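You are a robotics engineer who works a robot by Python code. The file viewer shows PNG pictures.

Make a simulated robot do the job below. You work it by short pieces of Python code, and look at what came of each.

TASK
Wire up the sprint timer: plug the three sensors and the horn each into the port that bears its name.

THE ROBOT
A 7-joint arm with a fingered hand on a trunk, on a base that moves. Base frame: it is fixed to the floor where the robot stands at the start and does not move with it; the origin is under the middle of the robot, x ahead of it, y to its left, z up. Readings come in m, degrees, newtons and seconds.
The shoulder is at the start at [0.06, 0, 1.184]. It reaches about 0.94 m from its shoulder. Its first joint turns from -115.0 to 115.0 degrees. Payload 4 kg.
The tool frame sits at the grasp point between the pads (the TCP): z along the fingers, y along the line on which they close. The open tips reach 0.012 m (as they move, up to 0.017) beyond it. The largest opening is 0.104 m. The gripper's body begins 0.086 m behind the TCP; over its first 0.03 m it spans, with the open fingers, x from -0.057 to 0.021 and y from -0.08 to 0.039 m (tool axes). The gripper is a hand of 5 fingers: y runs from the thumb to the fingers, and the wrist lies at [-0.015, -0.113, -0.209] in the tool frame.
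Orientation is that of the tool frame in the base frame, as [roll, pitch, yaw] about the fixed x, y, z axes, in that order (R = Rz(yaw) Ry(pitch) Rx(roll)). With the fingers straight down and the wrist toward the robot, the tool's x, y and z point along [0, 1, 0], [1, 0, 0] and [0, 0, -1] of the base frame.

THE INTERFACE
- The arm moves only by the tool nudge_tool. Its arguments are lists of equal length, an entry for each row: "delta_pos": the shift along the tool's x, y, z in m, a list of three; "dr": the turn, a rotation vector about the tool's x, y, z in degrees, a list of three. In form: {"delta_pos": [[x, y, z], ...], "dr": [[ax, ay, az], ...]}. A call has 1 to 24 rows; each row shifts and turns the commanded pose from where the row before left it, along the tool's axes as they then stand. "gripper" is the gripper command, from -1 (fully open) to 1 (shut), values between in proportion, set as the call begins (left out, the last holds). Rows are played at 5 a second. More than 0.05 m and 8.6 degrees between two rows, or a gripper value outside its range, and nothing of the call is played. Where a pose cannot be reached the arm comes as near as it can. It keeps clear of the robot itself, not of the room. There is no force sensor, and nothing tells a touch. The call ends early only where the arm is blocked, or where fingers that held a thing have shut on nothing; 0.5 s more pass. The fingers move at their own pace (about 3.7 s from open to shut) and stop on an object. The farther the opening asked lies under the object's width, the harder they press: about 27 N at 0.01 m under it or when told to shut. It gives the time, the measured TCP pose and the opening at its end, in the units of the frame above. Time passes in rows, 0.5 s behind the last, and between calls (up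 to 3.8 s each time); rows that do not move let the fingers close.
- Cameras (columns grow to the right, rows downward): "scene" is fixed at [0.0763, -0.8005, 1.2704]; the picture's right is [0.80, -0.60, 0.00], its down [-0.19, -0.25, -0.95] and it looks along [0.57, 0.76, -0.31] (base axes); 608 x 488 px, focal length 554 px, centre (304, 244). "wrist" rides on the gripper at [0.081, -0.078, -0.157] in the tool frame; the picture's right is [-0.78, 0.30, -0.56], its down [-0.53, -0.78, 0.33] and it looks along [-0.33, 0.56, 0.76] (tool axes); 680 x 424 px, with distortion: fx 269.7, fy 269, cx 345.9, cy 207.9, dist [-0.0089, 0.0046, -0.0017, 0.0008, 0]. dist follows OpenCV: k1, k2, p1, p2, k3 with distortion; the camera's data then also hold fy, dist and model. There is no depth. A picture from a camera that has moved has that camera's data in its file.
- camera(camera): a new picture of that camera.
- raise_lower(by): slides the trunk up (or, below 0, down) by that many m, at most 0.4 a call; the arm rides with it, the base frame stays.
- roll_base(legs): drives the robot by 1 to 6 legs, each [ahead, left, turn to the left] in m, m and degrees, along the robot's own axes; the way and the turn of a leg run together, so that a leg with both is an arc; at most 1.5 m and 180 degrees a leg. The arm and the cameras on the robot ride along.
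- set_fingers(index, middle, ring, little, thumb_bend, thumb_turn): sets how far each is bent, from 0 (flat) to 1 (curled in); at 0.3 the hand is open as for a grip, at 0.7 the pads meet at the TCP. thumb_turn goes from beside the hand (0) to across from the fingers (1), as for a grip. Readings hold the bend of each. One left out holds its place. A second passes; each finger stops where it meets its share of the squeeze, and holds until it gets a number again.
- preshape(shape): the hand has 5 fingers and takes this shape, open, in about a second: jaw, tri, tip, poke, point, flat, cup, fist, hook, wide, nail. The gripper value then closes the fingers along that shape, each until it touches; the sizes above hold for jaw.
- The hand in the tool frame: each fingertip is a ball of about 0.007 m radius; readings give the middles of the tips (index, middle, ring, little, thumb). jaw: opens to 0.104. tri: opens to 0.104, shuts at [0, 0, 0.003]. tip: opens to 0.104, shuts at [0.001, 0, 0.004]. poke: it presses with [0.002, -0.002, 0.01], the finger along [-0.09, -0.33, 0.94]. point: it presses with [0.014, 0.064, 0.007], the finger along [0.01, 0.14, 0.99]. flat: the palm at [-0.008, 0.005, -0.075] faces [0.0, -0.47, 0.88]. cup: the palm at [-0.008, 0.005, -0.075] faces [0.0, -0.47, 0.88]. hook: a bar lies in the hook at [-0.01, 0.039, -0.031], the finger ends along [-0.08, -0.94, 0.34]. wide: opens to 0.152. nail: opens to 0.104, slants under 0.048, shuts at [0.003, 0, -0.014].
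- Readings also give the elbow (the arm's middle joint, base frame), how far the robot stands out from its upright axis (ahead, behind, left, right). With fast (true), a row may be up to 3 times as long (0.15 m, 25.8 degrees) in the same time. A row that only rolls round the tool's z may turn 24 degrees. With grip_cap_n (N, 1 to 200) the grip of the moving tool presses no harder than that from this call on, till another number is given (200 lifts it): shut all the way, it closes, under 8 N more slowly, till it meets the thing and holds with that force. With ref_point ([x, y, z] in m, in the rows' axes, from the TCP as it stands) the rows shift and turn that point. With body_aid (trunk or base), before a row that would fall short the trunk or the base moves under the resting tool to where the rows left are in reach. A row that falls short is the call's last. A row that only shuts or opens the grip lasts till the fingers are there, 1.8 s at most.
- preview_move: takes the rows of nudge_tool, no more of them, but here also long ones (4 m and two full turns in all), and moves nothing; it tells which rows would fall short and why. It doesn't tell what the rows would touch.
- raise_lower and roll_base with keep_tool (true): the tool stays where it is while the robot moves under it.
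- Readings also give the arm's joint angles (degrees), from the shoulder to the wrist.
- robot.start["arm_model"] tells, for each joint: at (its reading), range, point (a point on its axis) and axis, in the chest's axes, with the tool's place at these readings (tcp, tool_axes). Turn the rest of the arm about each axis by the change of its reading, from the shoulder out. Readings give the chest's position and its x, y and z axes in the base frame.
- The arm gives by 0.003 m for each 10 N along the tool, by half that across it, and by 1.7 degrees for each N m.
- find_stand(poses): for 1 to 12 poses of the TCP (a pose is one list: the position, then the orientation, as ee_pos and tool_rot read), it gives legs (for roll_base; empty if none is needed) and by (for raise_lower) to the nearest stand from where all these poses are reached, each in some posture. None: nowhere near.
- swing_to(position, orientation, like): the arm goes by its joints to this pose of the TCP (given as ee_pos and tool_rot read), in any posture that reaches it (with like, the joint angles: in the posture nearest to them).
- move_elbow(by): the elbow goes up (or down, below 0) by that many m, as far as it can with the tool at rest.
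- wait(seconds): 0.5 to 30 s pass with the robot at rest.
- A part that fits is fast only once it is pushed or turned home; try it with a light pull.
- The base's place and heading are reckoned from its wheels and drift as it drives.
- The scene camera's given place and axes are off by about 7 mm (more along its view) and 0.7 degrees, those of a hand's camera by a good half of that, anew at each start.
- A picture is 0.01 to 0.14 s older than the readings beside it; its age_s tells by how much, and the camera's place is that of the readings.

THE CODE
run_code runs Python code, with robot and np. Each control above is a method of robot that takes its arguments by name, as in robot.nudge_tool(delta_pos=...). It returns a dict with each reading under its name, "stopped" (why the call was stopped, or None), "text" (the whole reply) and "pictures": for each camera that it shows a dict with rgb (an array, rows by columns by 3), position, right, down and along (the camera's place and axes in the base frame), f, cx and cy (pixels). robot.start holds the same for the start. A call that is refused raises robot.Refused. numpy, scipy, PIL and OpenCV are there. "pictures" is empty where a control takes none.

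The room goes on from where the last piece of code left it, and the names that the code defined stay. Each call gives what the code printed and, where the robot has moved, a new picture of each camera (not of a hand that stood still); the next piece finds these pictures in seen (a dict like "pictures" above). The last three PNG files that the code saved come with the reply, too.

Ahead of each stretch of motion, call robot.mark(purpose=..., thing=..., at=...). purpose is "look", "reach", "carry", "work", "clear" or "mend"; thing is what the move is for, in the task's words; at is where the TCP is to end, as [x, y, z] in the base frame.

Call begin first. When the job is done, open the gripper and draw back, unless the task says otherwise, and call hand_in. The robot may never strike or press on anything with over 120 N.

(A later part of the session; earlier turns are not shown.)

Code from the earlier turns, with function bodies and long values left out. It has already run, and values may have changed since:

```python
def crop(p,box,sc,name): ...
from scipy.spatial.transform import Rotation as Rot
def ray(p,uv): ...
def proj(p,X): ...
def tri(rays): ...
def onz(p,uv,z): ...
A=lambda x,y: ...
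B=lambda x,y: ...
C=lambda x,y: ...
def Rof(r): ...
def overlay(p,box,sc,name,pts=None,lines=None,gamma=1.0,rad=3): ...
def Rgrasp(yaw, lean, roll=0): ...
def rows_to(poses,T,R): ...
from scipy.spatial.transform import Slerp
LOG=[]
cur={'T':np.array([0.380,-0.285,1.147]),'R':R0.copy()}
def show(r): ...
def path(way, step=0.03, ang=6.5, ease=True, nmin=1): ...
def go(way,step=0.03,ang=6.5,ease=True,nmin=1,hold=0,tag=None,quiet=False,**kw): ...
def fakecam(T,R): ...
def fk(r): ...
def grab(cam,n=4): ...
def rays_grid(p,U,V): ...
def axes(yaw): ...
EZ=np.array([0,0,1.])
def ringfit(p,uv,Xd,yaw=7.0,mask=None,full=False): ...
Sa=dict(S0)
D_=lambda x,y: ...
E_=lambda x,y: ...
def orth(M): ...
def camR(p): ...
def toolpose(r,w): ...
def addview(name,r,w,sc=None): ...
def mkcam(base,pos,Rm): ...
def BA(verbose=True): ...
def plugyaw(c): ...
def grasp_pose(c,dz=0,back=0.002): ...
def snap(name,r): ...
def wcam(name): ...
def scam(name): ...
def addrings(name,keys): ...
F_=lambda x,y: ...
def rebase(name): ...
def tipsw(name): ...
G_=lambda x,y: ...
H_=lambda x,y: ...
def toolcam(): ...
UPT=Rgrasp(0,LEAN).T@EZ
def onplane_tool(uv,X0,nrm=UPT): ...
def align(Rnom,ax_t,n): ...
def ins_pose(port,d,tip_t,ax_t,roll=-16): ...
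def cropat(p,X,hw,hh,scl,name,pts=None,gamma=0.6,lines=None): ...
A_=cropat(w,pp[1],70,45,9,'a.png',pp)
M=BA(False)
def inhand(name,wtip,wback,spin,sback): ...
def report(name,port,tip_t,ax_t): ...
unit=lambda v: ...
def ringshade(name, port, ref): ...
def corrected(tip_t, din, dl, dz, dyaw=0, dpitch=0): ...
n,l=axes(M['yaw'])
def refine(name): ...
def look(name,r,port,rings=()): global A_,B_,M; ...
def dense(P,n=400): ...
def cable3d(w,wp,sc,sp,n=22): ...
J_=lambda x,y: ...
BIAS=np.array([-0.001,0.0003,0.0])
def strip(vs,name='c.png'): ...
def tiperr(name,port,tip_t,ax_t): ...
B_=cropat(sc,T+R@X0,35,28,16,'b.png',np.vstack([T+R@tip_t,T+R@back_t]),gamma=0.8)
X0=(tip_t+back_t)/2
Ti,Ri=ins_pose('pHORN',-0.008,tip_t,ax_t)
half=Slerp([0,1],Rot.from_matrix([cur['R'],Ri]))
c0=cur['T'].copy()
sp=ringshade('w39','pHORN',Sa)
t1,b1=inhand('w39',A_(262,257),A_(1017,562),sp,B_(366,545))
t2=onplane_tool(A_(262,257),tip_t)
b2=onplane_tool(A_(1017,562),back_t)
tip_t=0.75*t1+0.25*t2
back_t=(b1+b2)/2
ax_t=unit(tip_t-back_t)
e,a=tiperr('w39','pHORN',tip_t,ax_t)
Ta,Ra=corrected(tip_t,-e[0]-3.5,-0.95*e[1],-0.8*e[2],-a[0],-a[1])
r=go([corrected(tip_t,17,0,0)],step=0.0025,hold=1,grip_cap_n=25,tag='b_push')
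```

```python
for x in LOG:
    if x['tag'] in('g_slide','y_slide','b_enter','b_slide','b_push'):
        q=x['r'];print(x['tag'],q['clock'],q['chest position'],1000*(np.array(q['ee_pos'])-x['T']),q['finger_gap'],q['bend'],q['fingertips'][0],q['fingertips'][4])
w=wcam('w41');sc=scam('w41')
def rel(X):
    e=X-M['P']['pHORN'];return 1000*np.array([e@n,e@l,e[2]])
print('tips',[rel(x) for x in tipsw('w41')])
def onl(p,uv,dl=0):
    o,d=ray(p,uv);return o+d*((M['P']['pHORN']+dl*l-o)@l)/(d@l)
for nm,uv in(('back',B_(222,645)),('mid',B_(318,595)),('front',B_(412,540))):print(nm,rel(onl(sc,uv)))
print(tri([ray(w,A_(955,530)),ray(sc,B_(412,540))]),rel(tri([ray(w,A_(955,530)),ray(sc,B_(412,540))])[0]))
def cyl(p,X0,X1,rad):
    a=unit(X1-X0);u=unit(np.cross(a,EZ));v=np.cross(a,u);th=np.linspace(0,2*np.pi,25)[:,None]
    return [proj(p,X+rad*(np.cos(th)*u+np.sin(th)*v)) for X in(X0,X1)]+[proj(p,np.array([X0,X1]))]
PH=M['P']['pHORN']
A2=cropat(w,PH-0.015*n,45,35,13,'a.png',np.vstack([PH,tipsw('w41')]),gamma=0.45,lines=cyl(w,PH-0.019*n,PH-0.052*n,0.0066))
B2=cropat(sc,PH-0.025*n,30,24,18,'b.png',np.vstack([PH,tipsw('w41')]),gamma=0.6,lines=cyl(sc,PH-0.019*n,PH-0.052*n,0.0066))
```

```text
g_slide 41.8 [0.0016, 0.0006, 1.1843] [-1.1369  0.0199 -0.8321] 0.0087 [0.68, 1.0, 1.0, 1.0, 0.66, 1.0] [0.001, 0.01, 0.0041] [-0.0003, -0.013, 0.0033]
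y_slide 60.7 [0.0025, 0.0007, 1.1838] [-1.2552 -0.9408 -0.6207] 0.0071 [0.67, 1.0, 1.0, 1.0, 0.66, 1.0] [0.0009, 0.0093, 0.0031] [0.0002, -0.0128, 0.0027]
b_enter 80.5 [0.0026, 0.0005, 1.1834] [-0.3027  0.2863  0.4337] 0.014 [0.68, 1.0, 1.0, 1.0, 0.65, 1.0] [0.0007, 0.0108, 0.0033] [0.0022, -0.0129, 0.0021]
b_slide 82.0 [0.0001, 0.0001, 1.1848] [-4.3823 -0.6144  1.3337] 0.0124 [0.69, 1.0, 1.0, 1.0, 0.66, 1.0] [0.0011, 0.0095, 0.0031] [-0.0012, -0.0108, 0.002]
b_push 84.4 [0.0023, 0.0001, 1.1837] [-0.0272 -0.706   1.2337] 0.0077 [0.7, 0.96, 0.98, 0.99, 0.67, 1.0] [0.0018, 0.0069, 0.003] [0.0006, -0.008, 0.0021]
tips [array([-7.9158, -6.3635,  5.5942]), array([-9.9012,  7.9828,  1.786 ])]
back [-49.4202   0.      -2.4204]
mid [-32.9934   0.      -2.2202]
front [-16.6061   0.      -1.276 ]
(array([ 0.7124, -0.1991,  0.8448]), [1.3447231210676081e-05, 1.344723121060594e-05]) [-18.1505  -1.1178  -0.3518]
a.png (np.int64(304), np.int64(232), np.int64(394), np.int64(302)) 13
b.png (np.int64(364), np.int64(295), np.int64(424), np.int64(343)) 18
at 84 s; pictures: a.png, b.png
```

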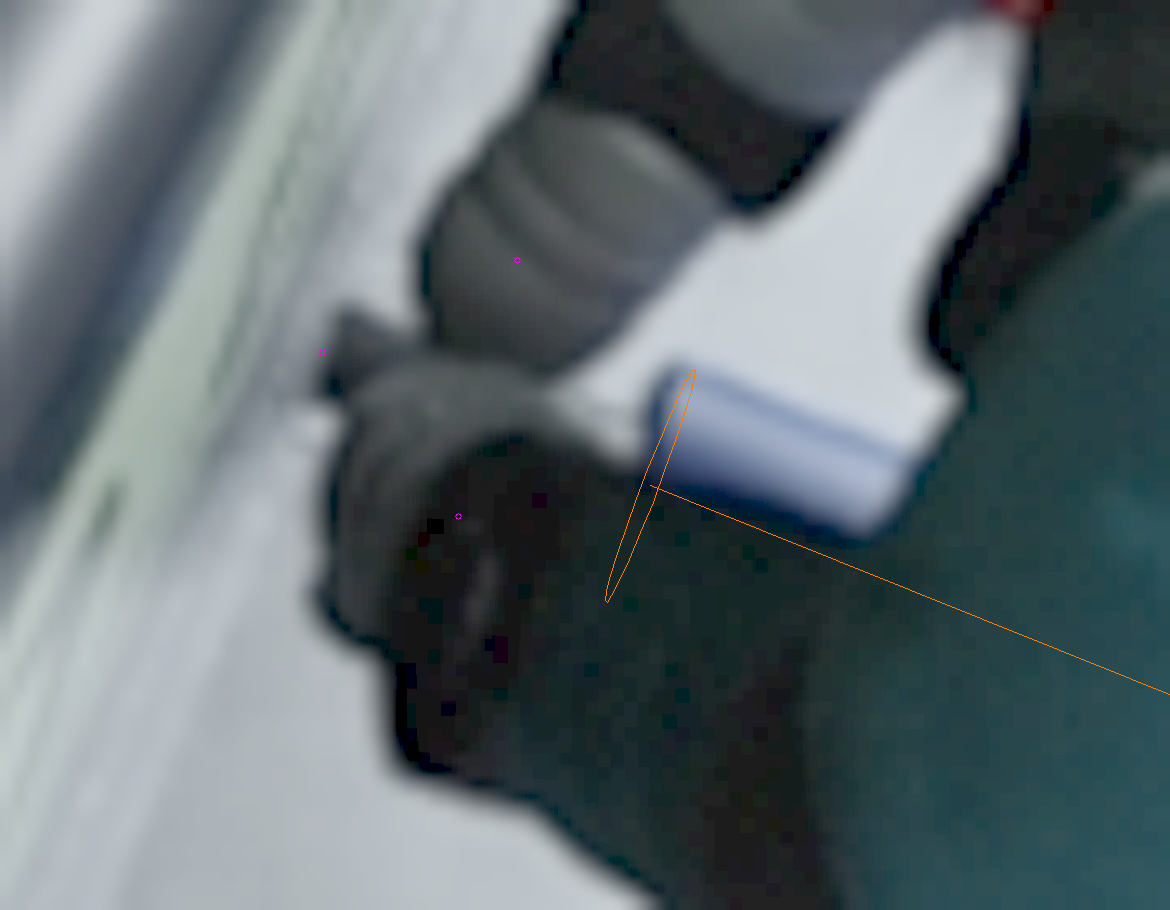

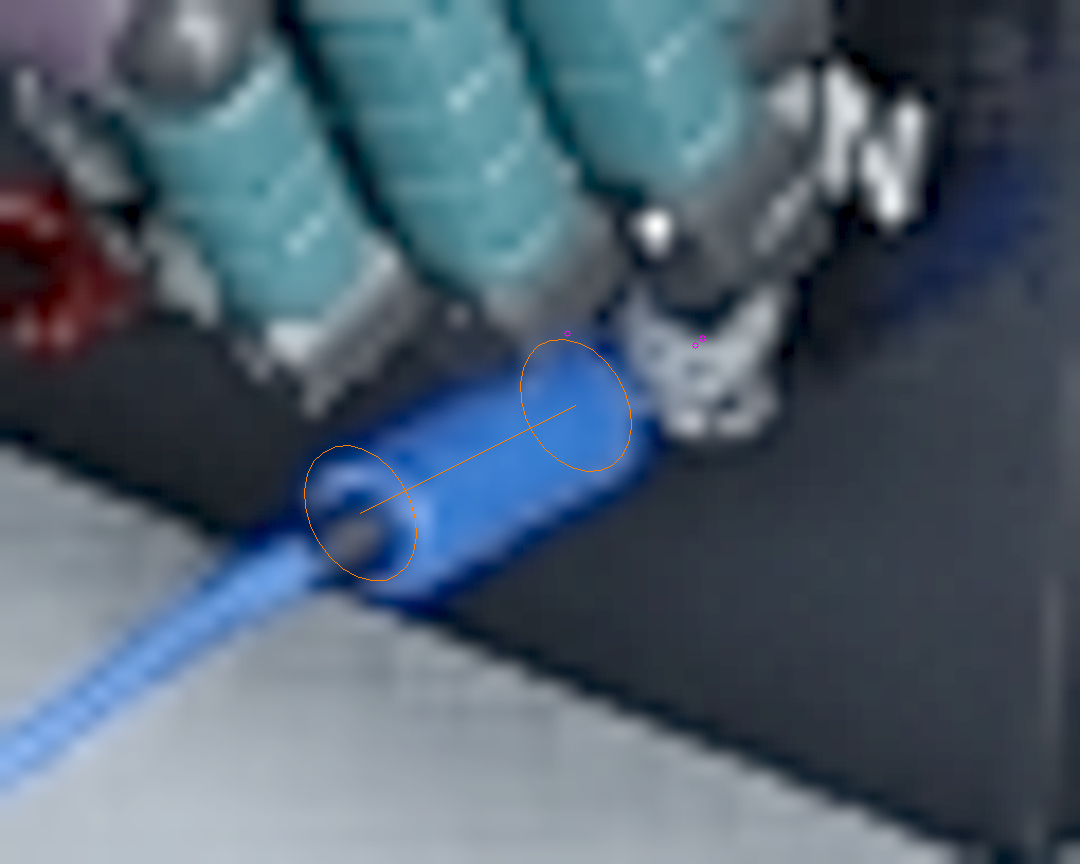

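```python
robot.mark(purpose='mend',thing='horn plug (blue)',at=(cur['T']-0.028*n-0.0045*EZ).tolist())
r=go([],hold=1,gripper=0.48,tag='b_open',quiet=True);print(r['finger_gap'],r['fingertips'],r['stopped'])
assert r['stopped'] is None and r['fingertips'][0][1]-r['fingertips'][4][1]>0.034
r=go([corrected(tip_t,-28,-1.2,-3.8)],step=0.008,hold=1,tag='b_back')
w,sc=snap('w42',r);refine('w42')
print('tips',[rel(x) for x in tipsw('w42')])
A2=cropat(w,PH-0.025*n,60,45,10,'a.png',np.vstack([PH,tipsw('w42')]),gamma=0.55,lines=cyl(w,PH-0.018*n,PH-0.051*n,0.0066))
B2=cropat(sc,PH-0.025*n,30,24,18,'b.png',np.vstack([PH,tipsw('w42')]),gamma=0.6,lines=cyl(sc,PH-0.018*n,PH-0.051*n,0.0066))
```

```text
0.0272 [[0.0003, 0.0217, 0.0042], [-0.0084, -0.0044, -0.0479], [-0.0249, -0.007, -0.0563], [-0.0357, -0.0091, -0.0623], [0.0001, -0.0211, 0.0026]] None
stopped None
clock 87.0
ee_pos [0.6921, -0.2013, 0.8451]
tool_rot [162.5, -23.9, 17.1]
finger_gap 0.0276
bend [0.59, 0.93, 0.95, 0.96, 0.6, 1.0]
fingertips [[0.0003, 0.0217, 0.0042], [-0.0084, -0.0044, -0.0479], [-0.0249, -0.007, -0.0563], [-0.0357, -0.0091, -0.0623], [0.0002, -0.0214, 0.0036]]
joint angles [30.3, 79.0, 35.8, 78.5, 50.7, -63.8, -19.4]
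elbow [0.3592, -0.1711, 1.2518]
chest position [0.002, -0.0009, 1.1843]
rows 6 cmd [ 0.6923 -0.2005  0.8454] err mm [-0.2445 -0.8426 -0.2663] rot err [ 0.052  -0.0858  0.0973]
w42 pose-cmd mm [-0.5082 -1.1773 -0.0436] ee [-0.2445 -0.8426 -0.2663] fk [-0.6858 -1.4033  0.0381] cam [-0.7905 -1.5347  0.3147] rot [ 0.0284 -0.1095  0.1252]
refine [0. 0. 0. 0. 0. 0.] 0.0
tips [array([-36.0406, -22.6615,   2.635 ]), array([-37.898 ,  18.8702,  -8.7514])]
a.png (np.int64(266), np.int64(210), np.int64(386), np.int64(300)) 10
b.png (np.int64(364), np.int64(295), np.int64(424), np.int64(343)) 18
at 87 s; pictures: scene, wrist, a.png, b.png
```

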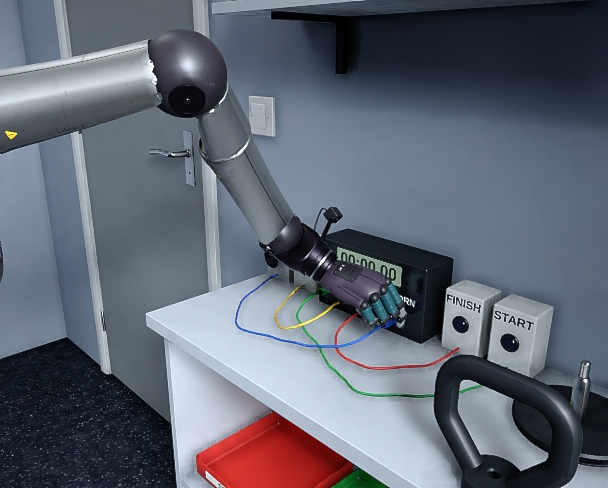

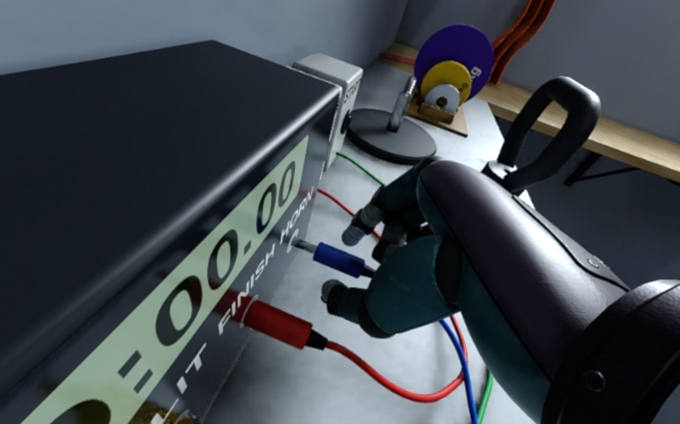

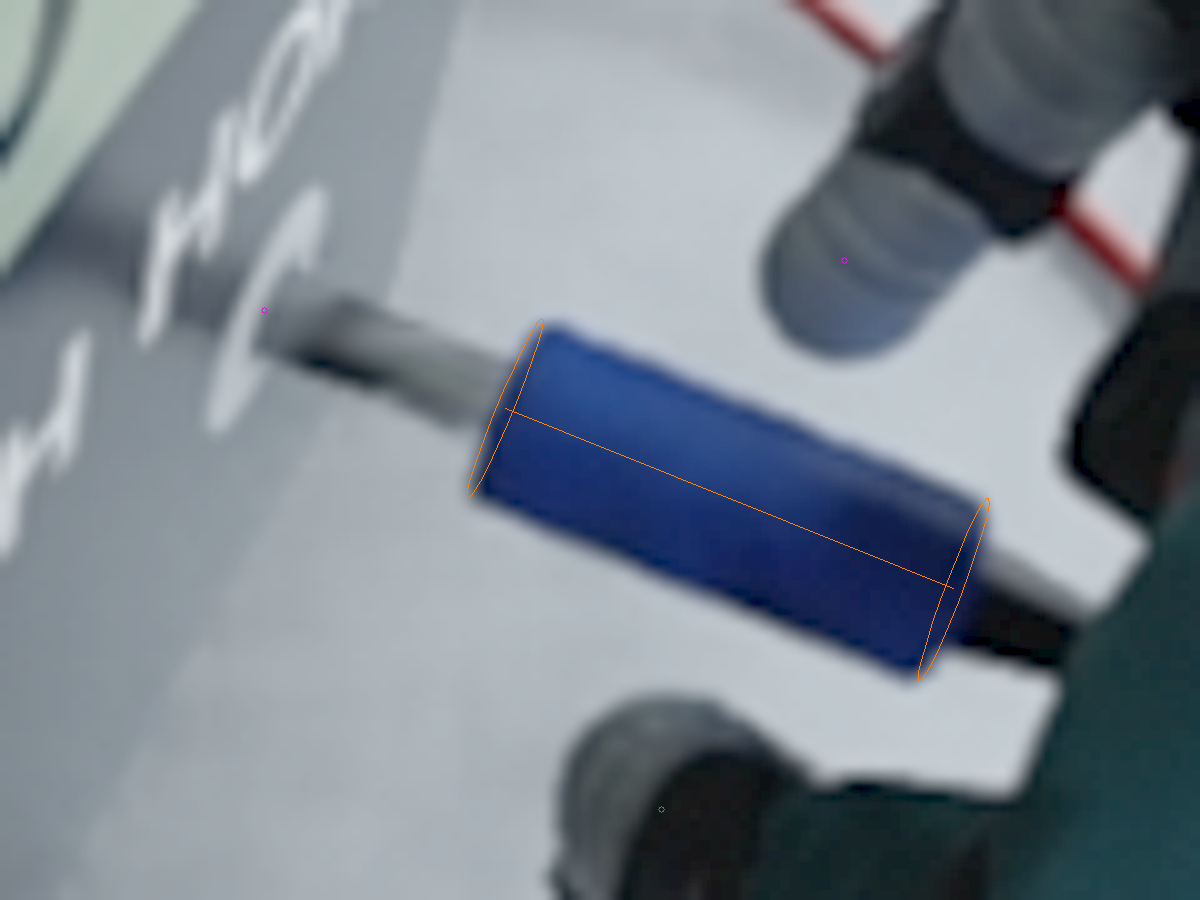

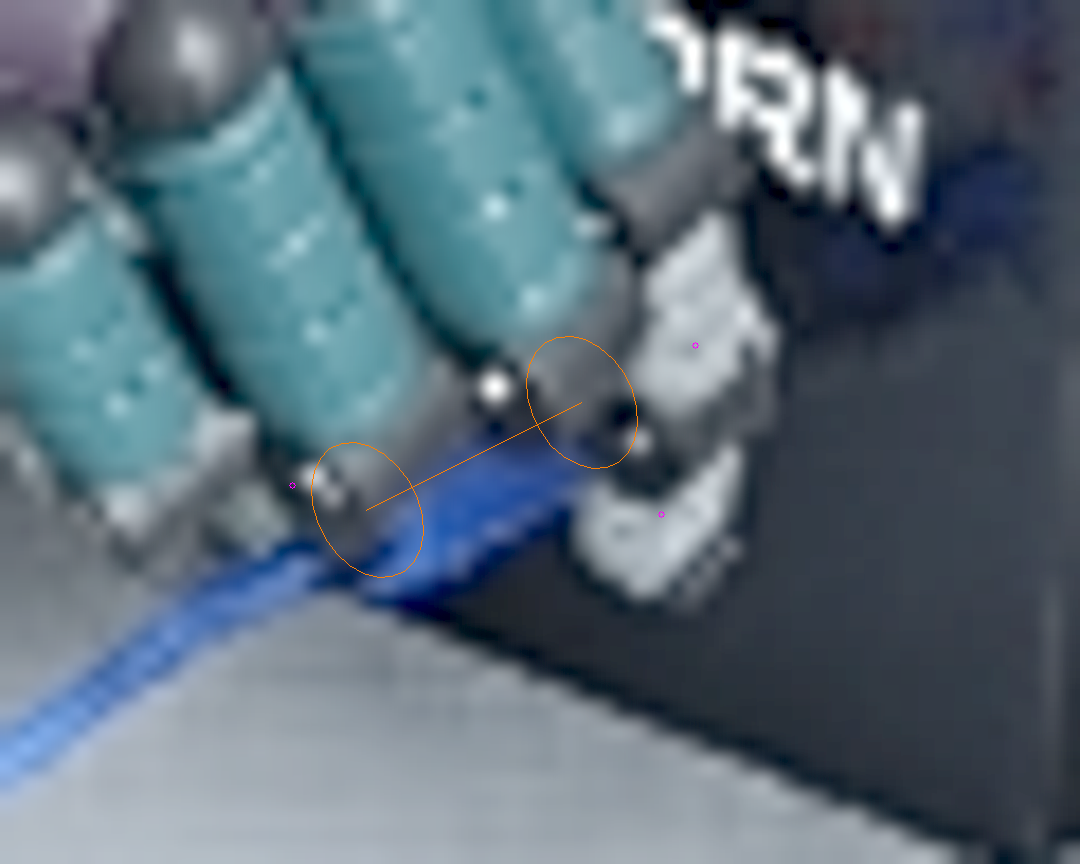

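```python
r=go([corrected(tip_t,-1,0.2,2.0)],tag='b_centre',quiet=True)
r=go([],hold=2,gripper=1,grip_cap_n=22,tag='b_close2')
def lookh(name,r,gap):
    global A2,B2,w,sc
    w,sc=snap(name,r);refine(name);tp=[rel(x) for x in tipsw(name)]
    print('tips',tp,'mid',np.mean(tp,0))
    A2=cropat(w,PH-(gap+0.007)*n,60,45,10,'a.png',np.vstack([PH,tipsw(name)]),gamma=0.55,lines=cyl(w,PH-gap*n,PH-(gap+0.033)*n,0.0066))
    B2=cropat(sc,PH-0.025*n,30,24,18,'b.png',np.vstack([PH,tipsw(name)]),gamma=0.6,lines=cyl(sc,PH-gap*n,PH-(gap+0.033)*n,0.0066))
lookh('w43',r,0.018)
```

```text
stopped None
clock 89.7
ee_pos [0.6927, -0.202, 0.8475]
tool_rot [162.4, -23.9, 17.0]
finger_gap 0.0077
bend [0.67, 1.0, 1.0, 1.0, 0.66, 1.0]
fingertips [[0.0015, 0.0091, 0.0037], [-0.0074, -0.0035, -0.0571], [-0.0258, -0.0061, -0.0645], [-0.0364, -0.0071, -0.0692], [-0.0001, -0.0124, 0.0025]]
joint angles [30.4, 78.6, 35.8, 78.8, 50.9, -63.9, -19.5]
elbow [0.3562, -0.1745, 1.2514]
chest position [0.0023, -0.0008, 1.1843]
rows 2 cmd [ 0.6913 -0.2004  0.8474] err mm [ 1.3733 -1.606   0.1337] rot err [-0.0355 -0.1126 -0.0431]
w43 pose-cmd mm [ 0.8017 -1.8917  0.5561] ee [ 1.3733 -1.606   0.1337] fk [ 0.0067 -2.3925  0.7827] cam [ 0.907  -1.6582  1.11  ] rot [-0.0634 -0.1037  0.0294]
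refine [0. 0. 0. 0. 0. 0.] 0.0
tips [array([-35.4289, -10.9509,   2.7009]), array([-38.1084,   9.7424,  -2.8541])] mid [-36.7686  -0.6042  -0.0766]
a.png (np.int64(265), np.int64(213), np.int64(385), np.int64(303)) 10
b.png (np.int64(364), np.int64(295), np.int64(424), np.int64(343)) 18
at 90 s; pictures: scene, wrist, a.png, b.png
```

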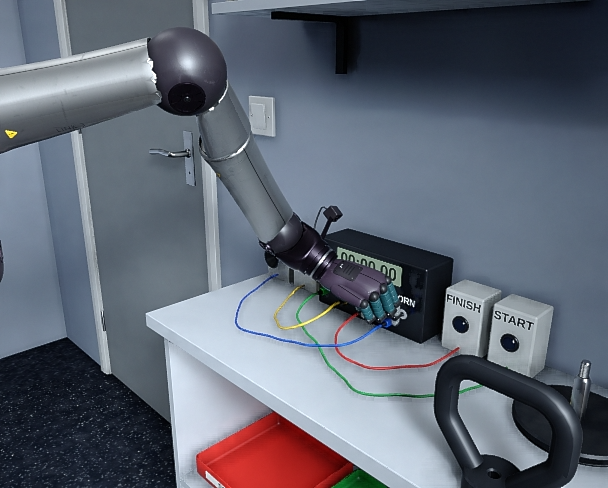

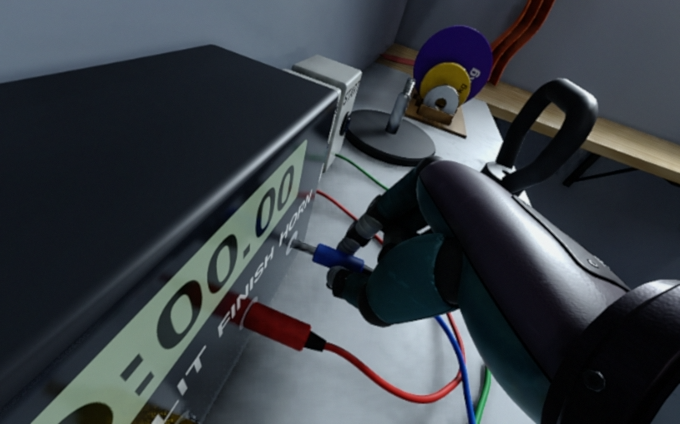

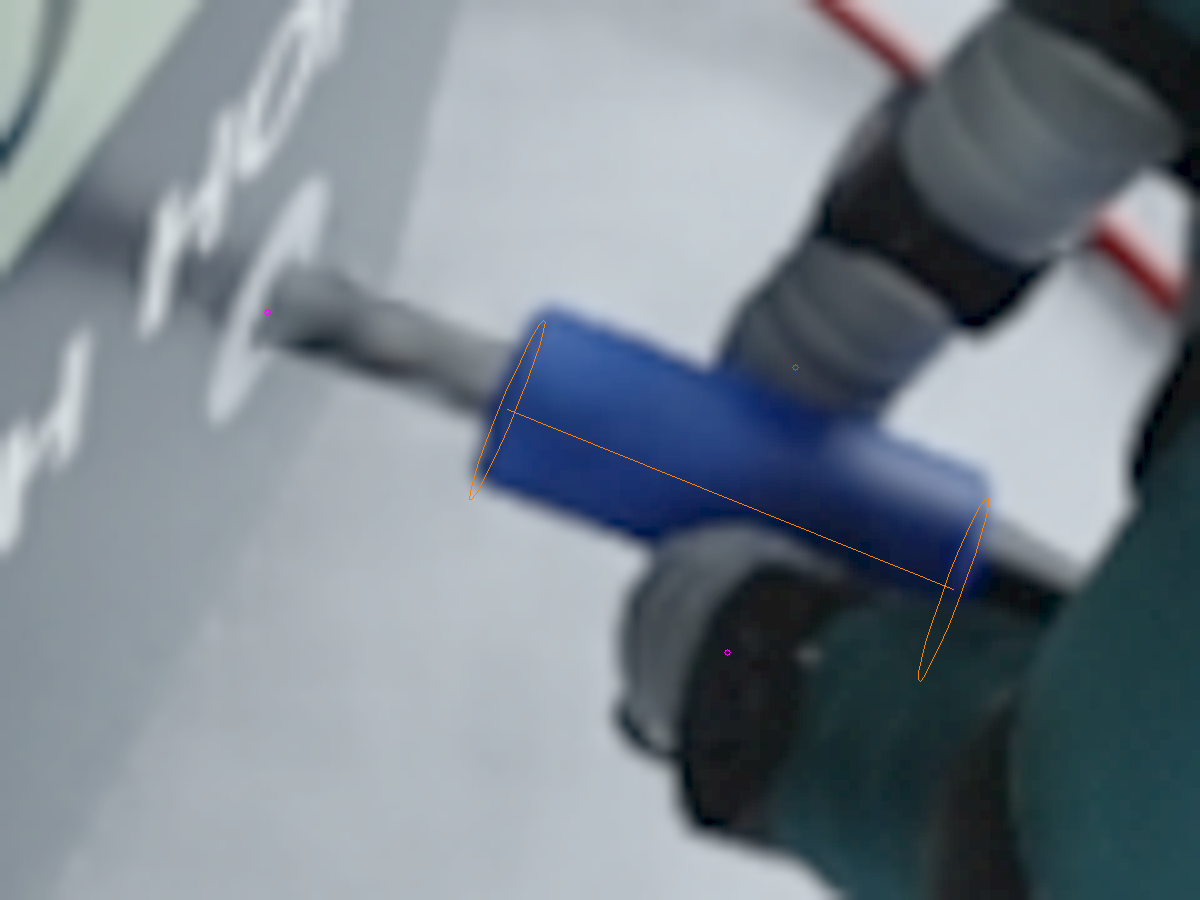

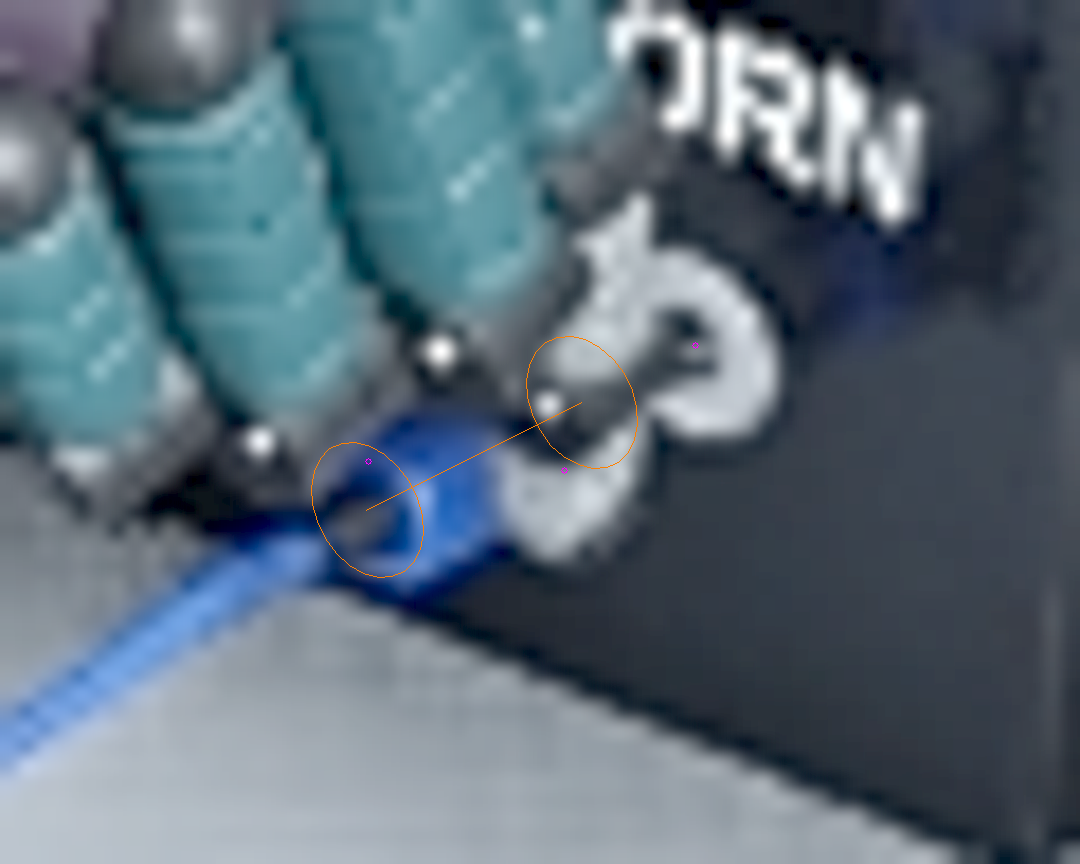

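```python
robot.mark(purpose='work',thing='horn plug into the HORN port',at=(cur['T']+0.02*n).tolist())
Ta,Ra=corrected(tip_t,0.5,1.0,-0.3)
r=go([(Ta,Ra),(Ta+0.0075*n,Ra)],step=0.0016,hold=1,tag='b_push3')
lookh('w44',r,0.012)
```

```text
stopped None
clock 91.4
ee_pos [0.6982, -0.1999, 0.8461]
tool_rot [162.4, -23.7, 16.9]
finger_gap 0.0076
bend [0.67, 1.0, 1.0, 1.0, 0.66, 1.0]
fingertips [[0.0015, 0.0091, 0.0037], [-0.0082, -0.002, -0.058], [-0.0253, -0.0054, -0.0662], [-0.0366, -0.0046, -0.0713], [0.0006, -0.0118, 0.0018]]
joint angles [29.6, 79.1, 36.0, 77.2, 51.8, -63.8, -20.5]
elbow [0.3583, -0.1702, 1.2497]
chest position [0.0011, -0.0007, 1.1847]
rows 8 cmd [ 0.6991 -0.1983  0.8471] err mm [-0.9187 -1.5764 -0.9663] rot err [-0.094   0.0787 -0.143 ]
w44 pose-cmd mm [-1.5553 -1.6555  0.0816] ee [-0.9187 -1.5764 -0.9663] fk [-2.4625 -1.2642  1.4491] cam [-1.4    -2.5183  0.046 ] rot [-0.0478  0.0261 -0.1009]
refine [0. 0. 0. 0. 0. 0.] 0.0
tips [array([-29.7539,  -9.4061,   1.9138]), array([-32.0461,  10.988 ,  -2.5648])] mid [-30.9      0.7909  -0.3255]
a.png (np.int64(266), np.int64(210), np.int64(386), np.int64(300)) 10
b.png (np.int64(364), np.int64(295), np.int64(424), np.int64(343)) 18
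at 91 s; pictures: scene, wrist, a.png, b.png
```

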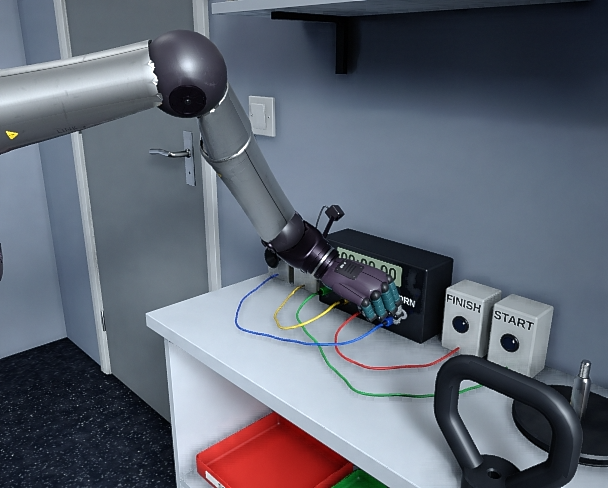

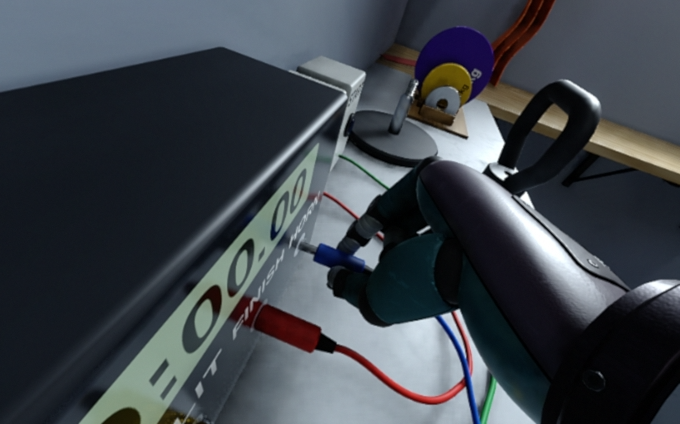

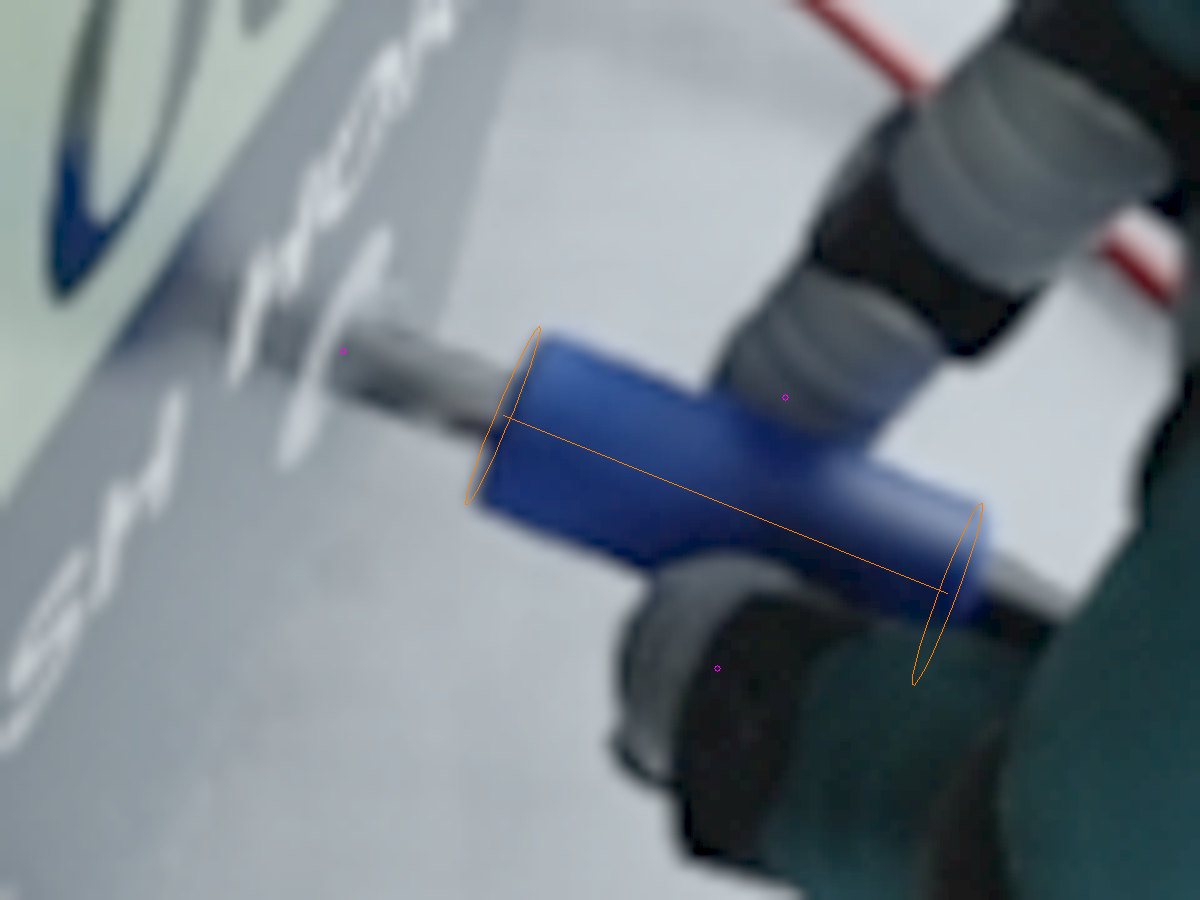

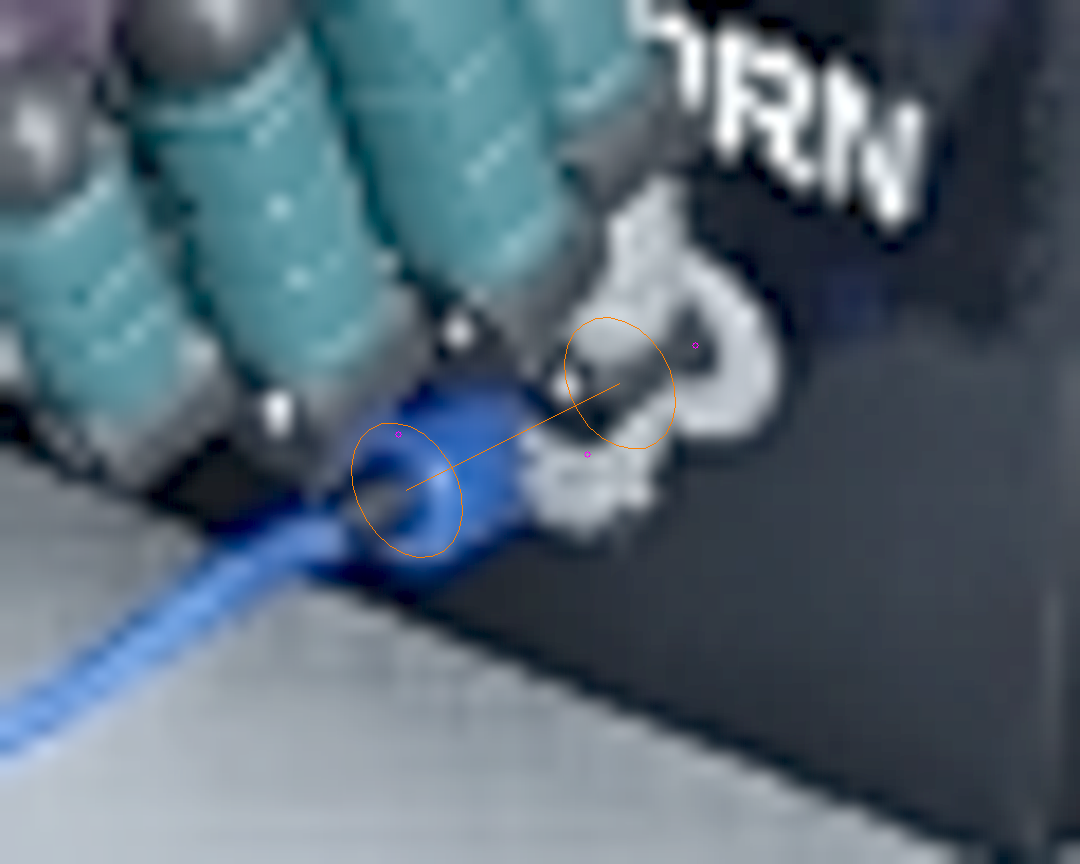

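```python
r=go([corrected(tip_t,15.5,0.2,0)],step=0.002,hold=1,grip_cap_n=27,tag='b_push4')
lookh('w45',r,0.0)
strip(['w11','w25','w33','w45'])
```

```text
stopped None
clock 93.6
ee_pos [0.7096, -0.1985, 0.8481]
tool_rot [162.3, -23.5, 16.8]
finger_gap 0.007
bend [0.67, 1.0, 1.0, 1.0, 0.66, 1.0]
fingertips [[0.0015, 0.0091, 0.0037], [-0.0082, -0.002, -0.058], [-0.0253, -0.0054, -0.0662], [-0.0366, -0.0046, -0.0713], [-0.0012, -0.0109, 0.0019]]
joint angles [28.3, 80.1, 36.2, 73.8, 53.2, -63.3, -22.7]
elbow [0.3637, -0.1621, 1.2441]
chest position [0.002, -0.0003, 1.1844]
rows 10 cmd [ 0.7145 -0.196   0.8471] err mm [-4.8503 -2.4639  1.0337] rot err [-0.2398  0.2435 -0.283 ]
w45 pose-cmd mm [-4.3665 -2.0853  1.3002] ee [-4.8503 -2.4639  1.0337] fk [-3.726  -1.4852  1.4172] cam [-4.3991 -2.2836  1.695 ] rot [-0.1805  0.1894 -0.2619]
refine [0. 0. 0. 0. 0. 0.] 0.0
tips [array([-17.1242,  -9.2642,   3.1403]), array([-20.933 ,   9.9801,  -1.927 ])] mid [-19.0286   0.3579   0.6067]
a.png (np.int64(266), np.int64(212), np.int64(386), np.int64(302)) 10
b.png (np.int64(364), np.int64(295), np.int64(424), np.int64(343)) 18
at 94 s; pictures: scene, wrist, a.png, b.png, c.png
```

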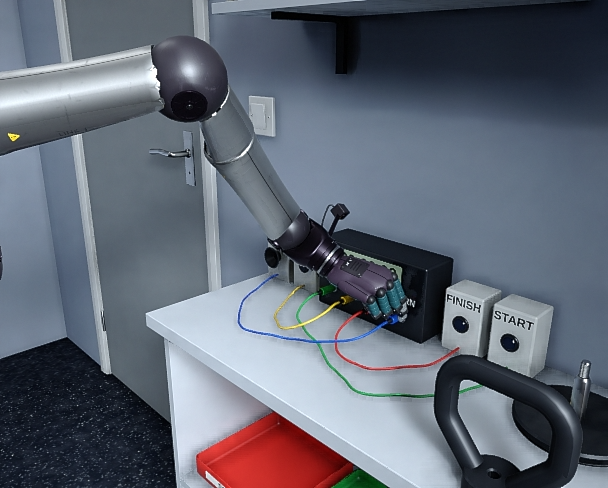

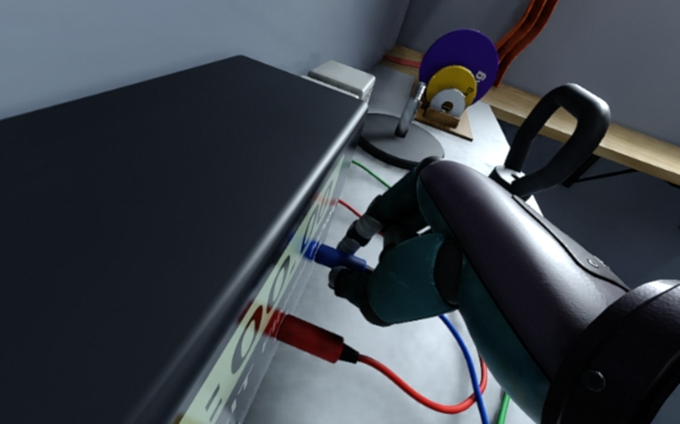

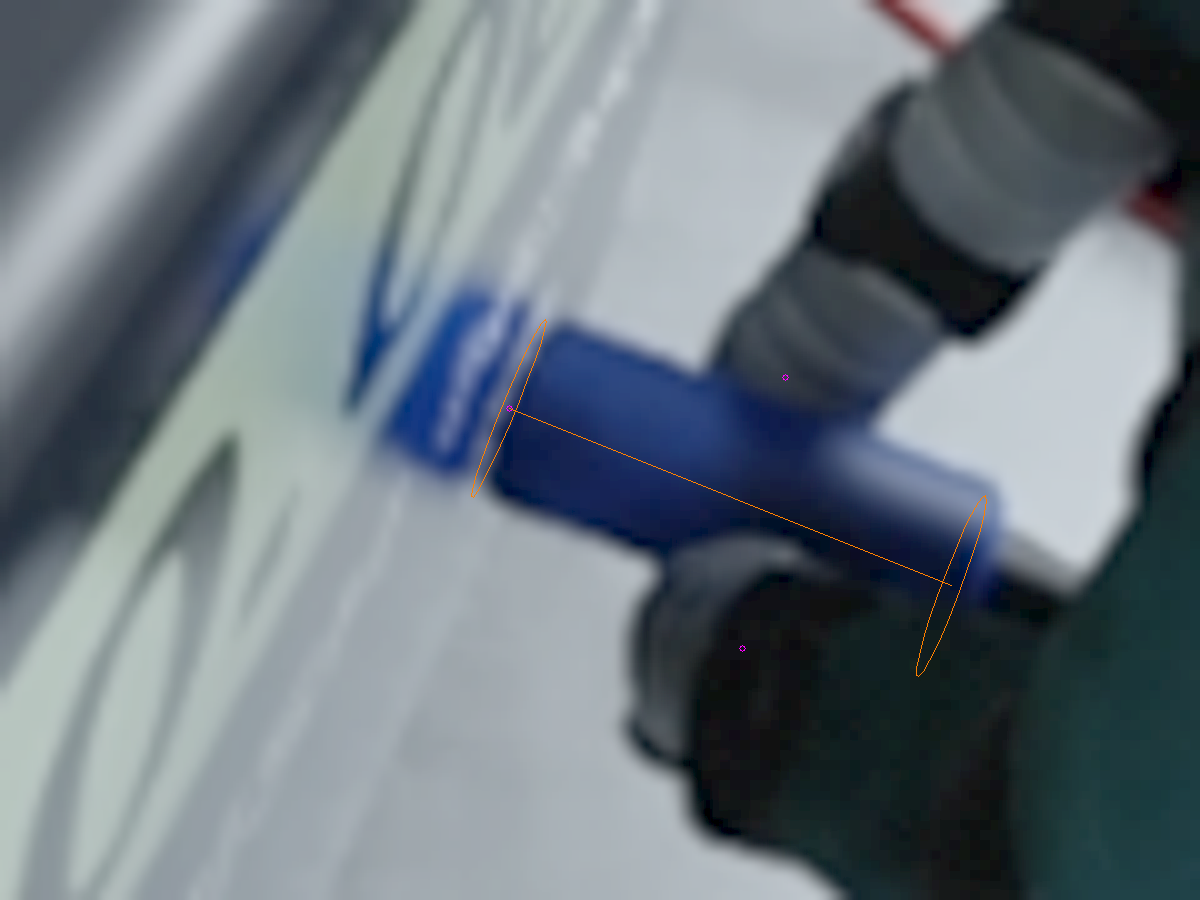

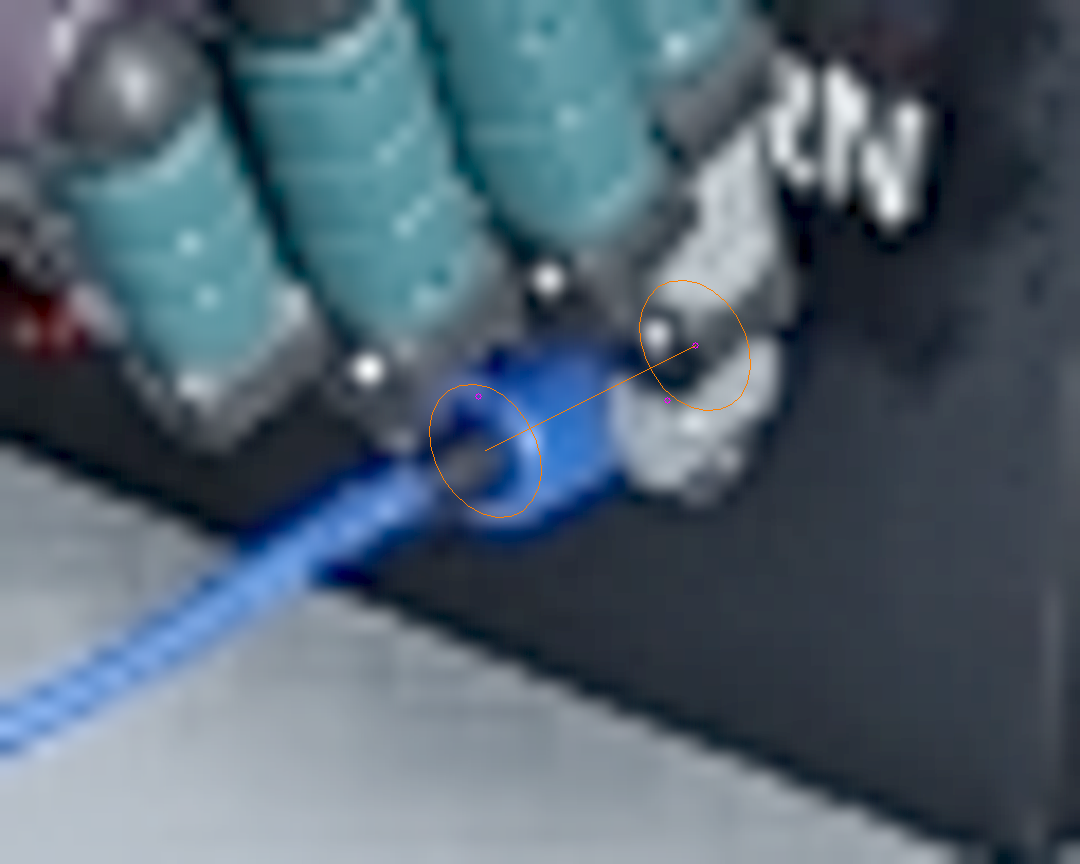

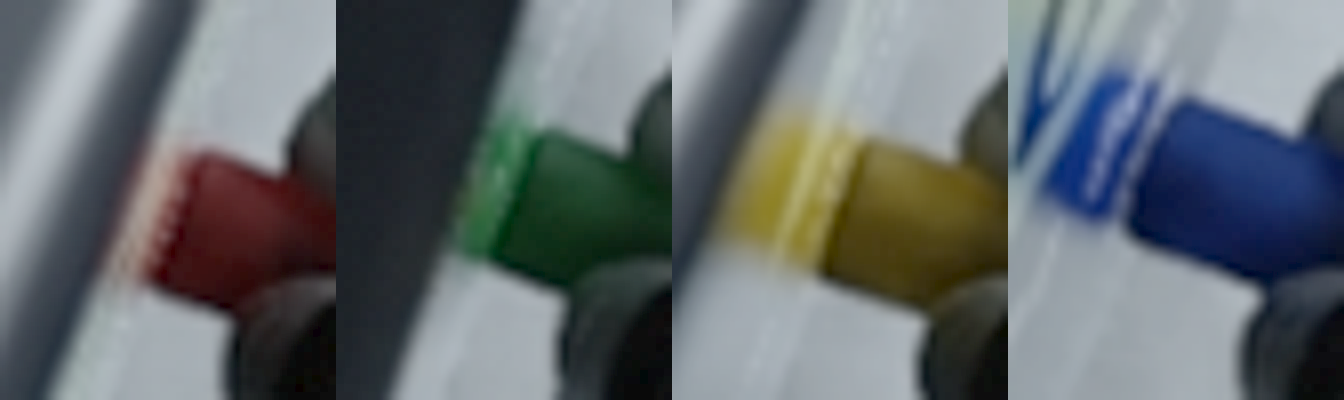

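```python
r=go([corrected(tip_t,3.0,0.2,-0.2)],step=0.0015,hold=1,tag='b_push5')
lookh('w46',r,0.0)
strip(['w25','w33','w45','w46'])
```

```text
stopped None
clock 94.6
ee_pos [0.7126, -0.1969, 0.847]
tool_rot [162.4, -23.4, 16.5]
finger_gap 0.007
bend [0.67, 1.0, 1.0, 1.0, 0.66, 1.0]
fingertips [[0.0015, 0.0091, 0.0037], [-0.0082, -0.002, -0.058], [-0.0253, -0.0054, -0.0662], [-0.0366, -0.0046, -0.0713], [-0.0012, -0.0109, 0.0019]]
joint angles [28.1, 80.3, 36.2, 73.1, 53.6, -63.3, -23.2]
elbow [0.3645, -0.1632, 1.2442]
chest position [-0.0001, -0.0, 1.1828]
rows 5 cmd [ 0.7174 -0.1954  0.8469] err mm [-4.7959 -1.4665  0.1337] rot err [-0.1803  0.3663 -0.5428]
w46 pose-cmd mm [-6.1394 -2.4355  0.5384] ee [-4.7959 -1.4665  0.1337] fk [-6.702  -2.966   0.5546] cam [-8.1779 -3.6874  1.4206] rot [-0.2006  0.2771 -0.4977]
refine [0. 0. 0. 0. 0. 0.] 0.0
tips [array([-15.9671,  -9.1855,   2.1749]), array([-19.7045,  10.0736,  -2.8893])] mid [-17.8358   0.444   -0.3572]
a.png (np.int64(268), np.int64(211), np.int64(388), np.int64(301)) 10
b.png (np.int64(364), np.int64(295), np.int64(424), np.int64(343)) 18
at 95 s; pictures: scene, wrist, a.png, b.png, c.png
```

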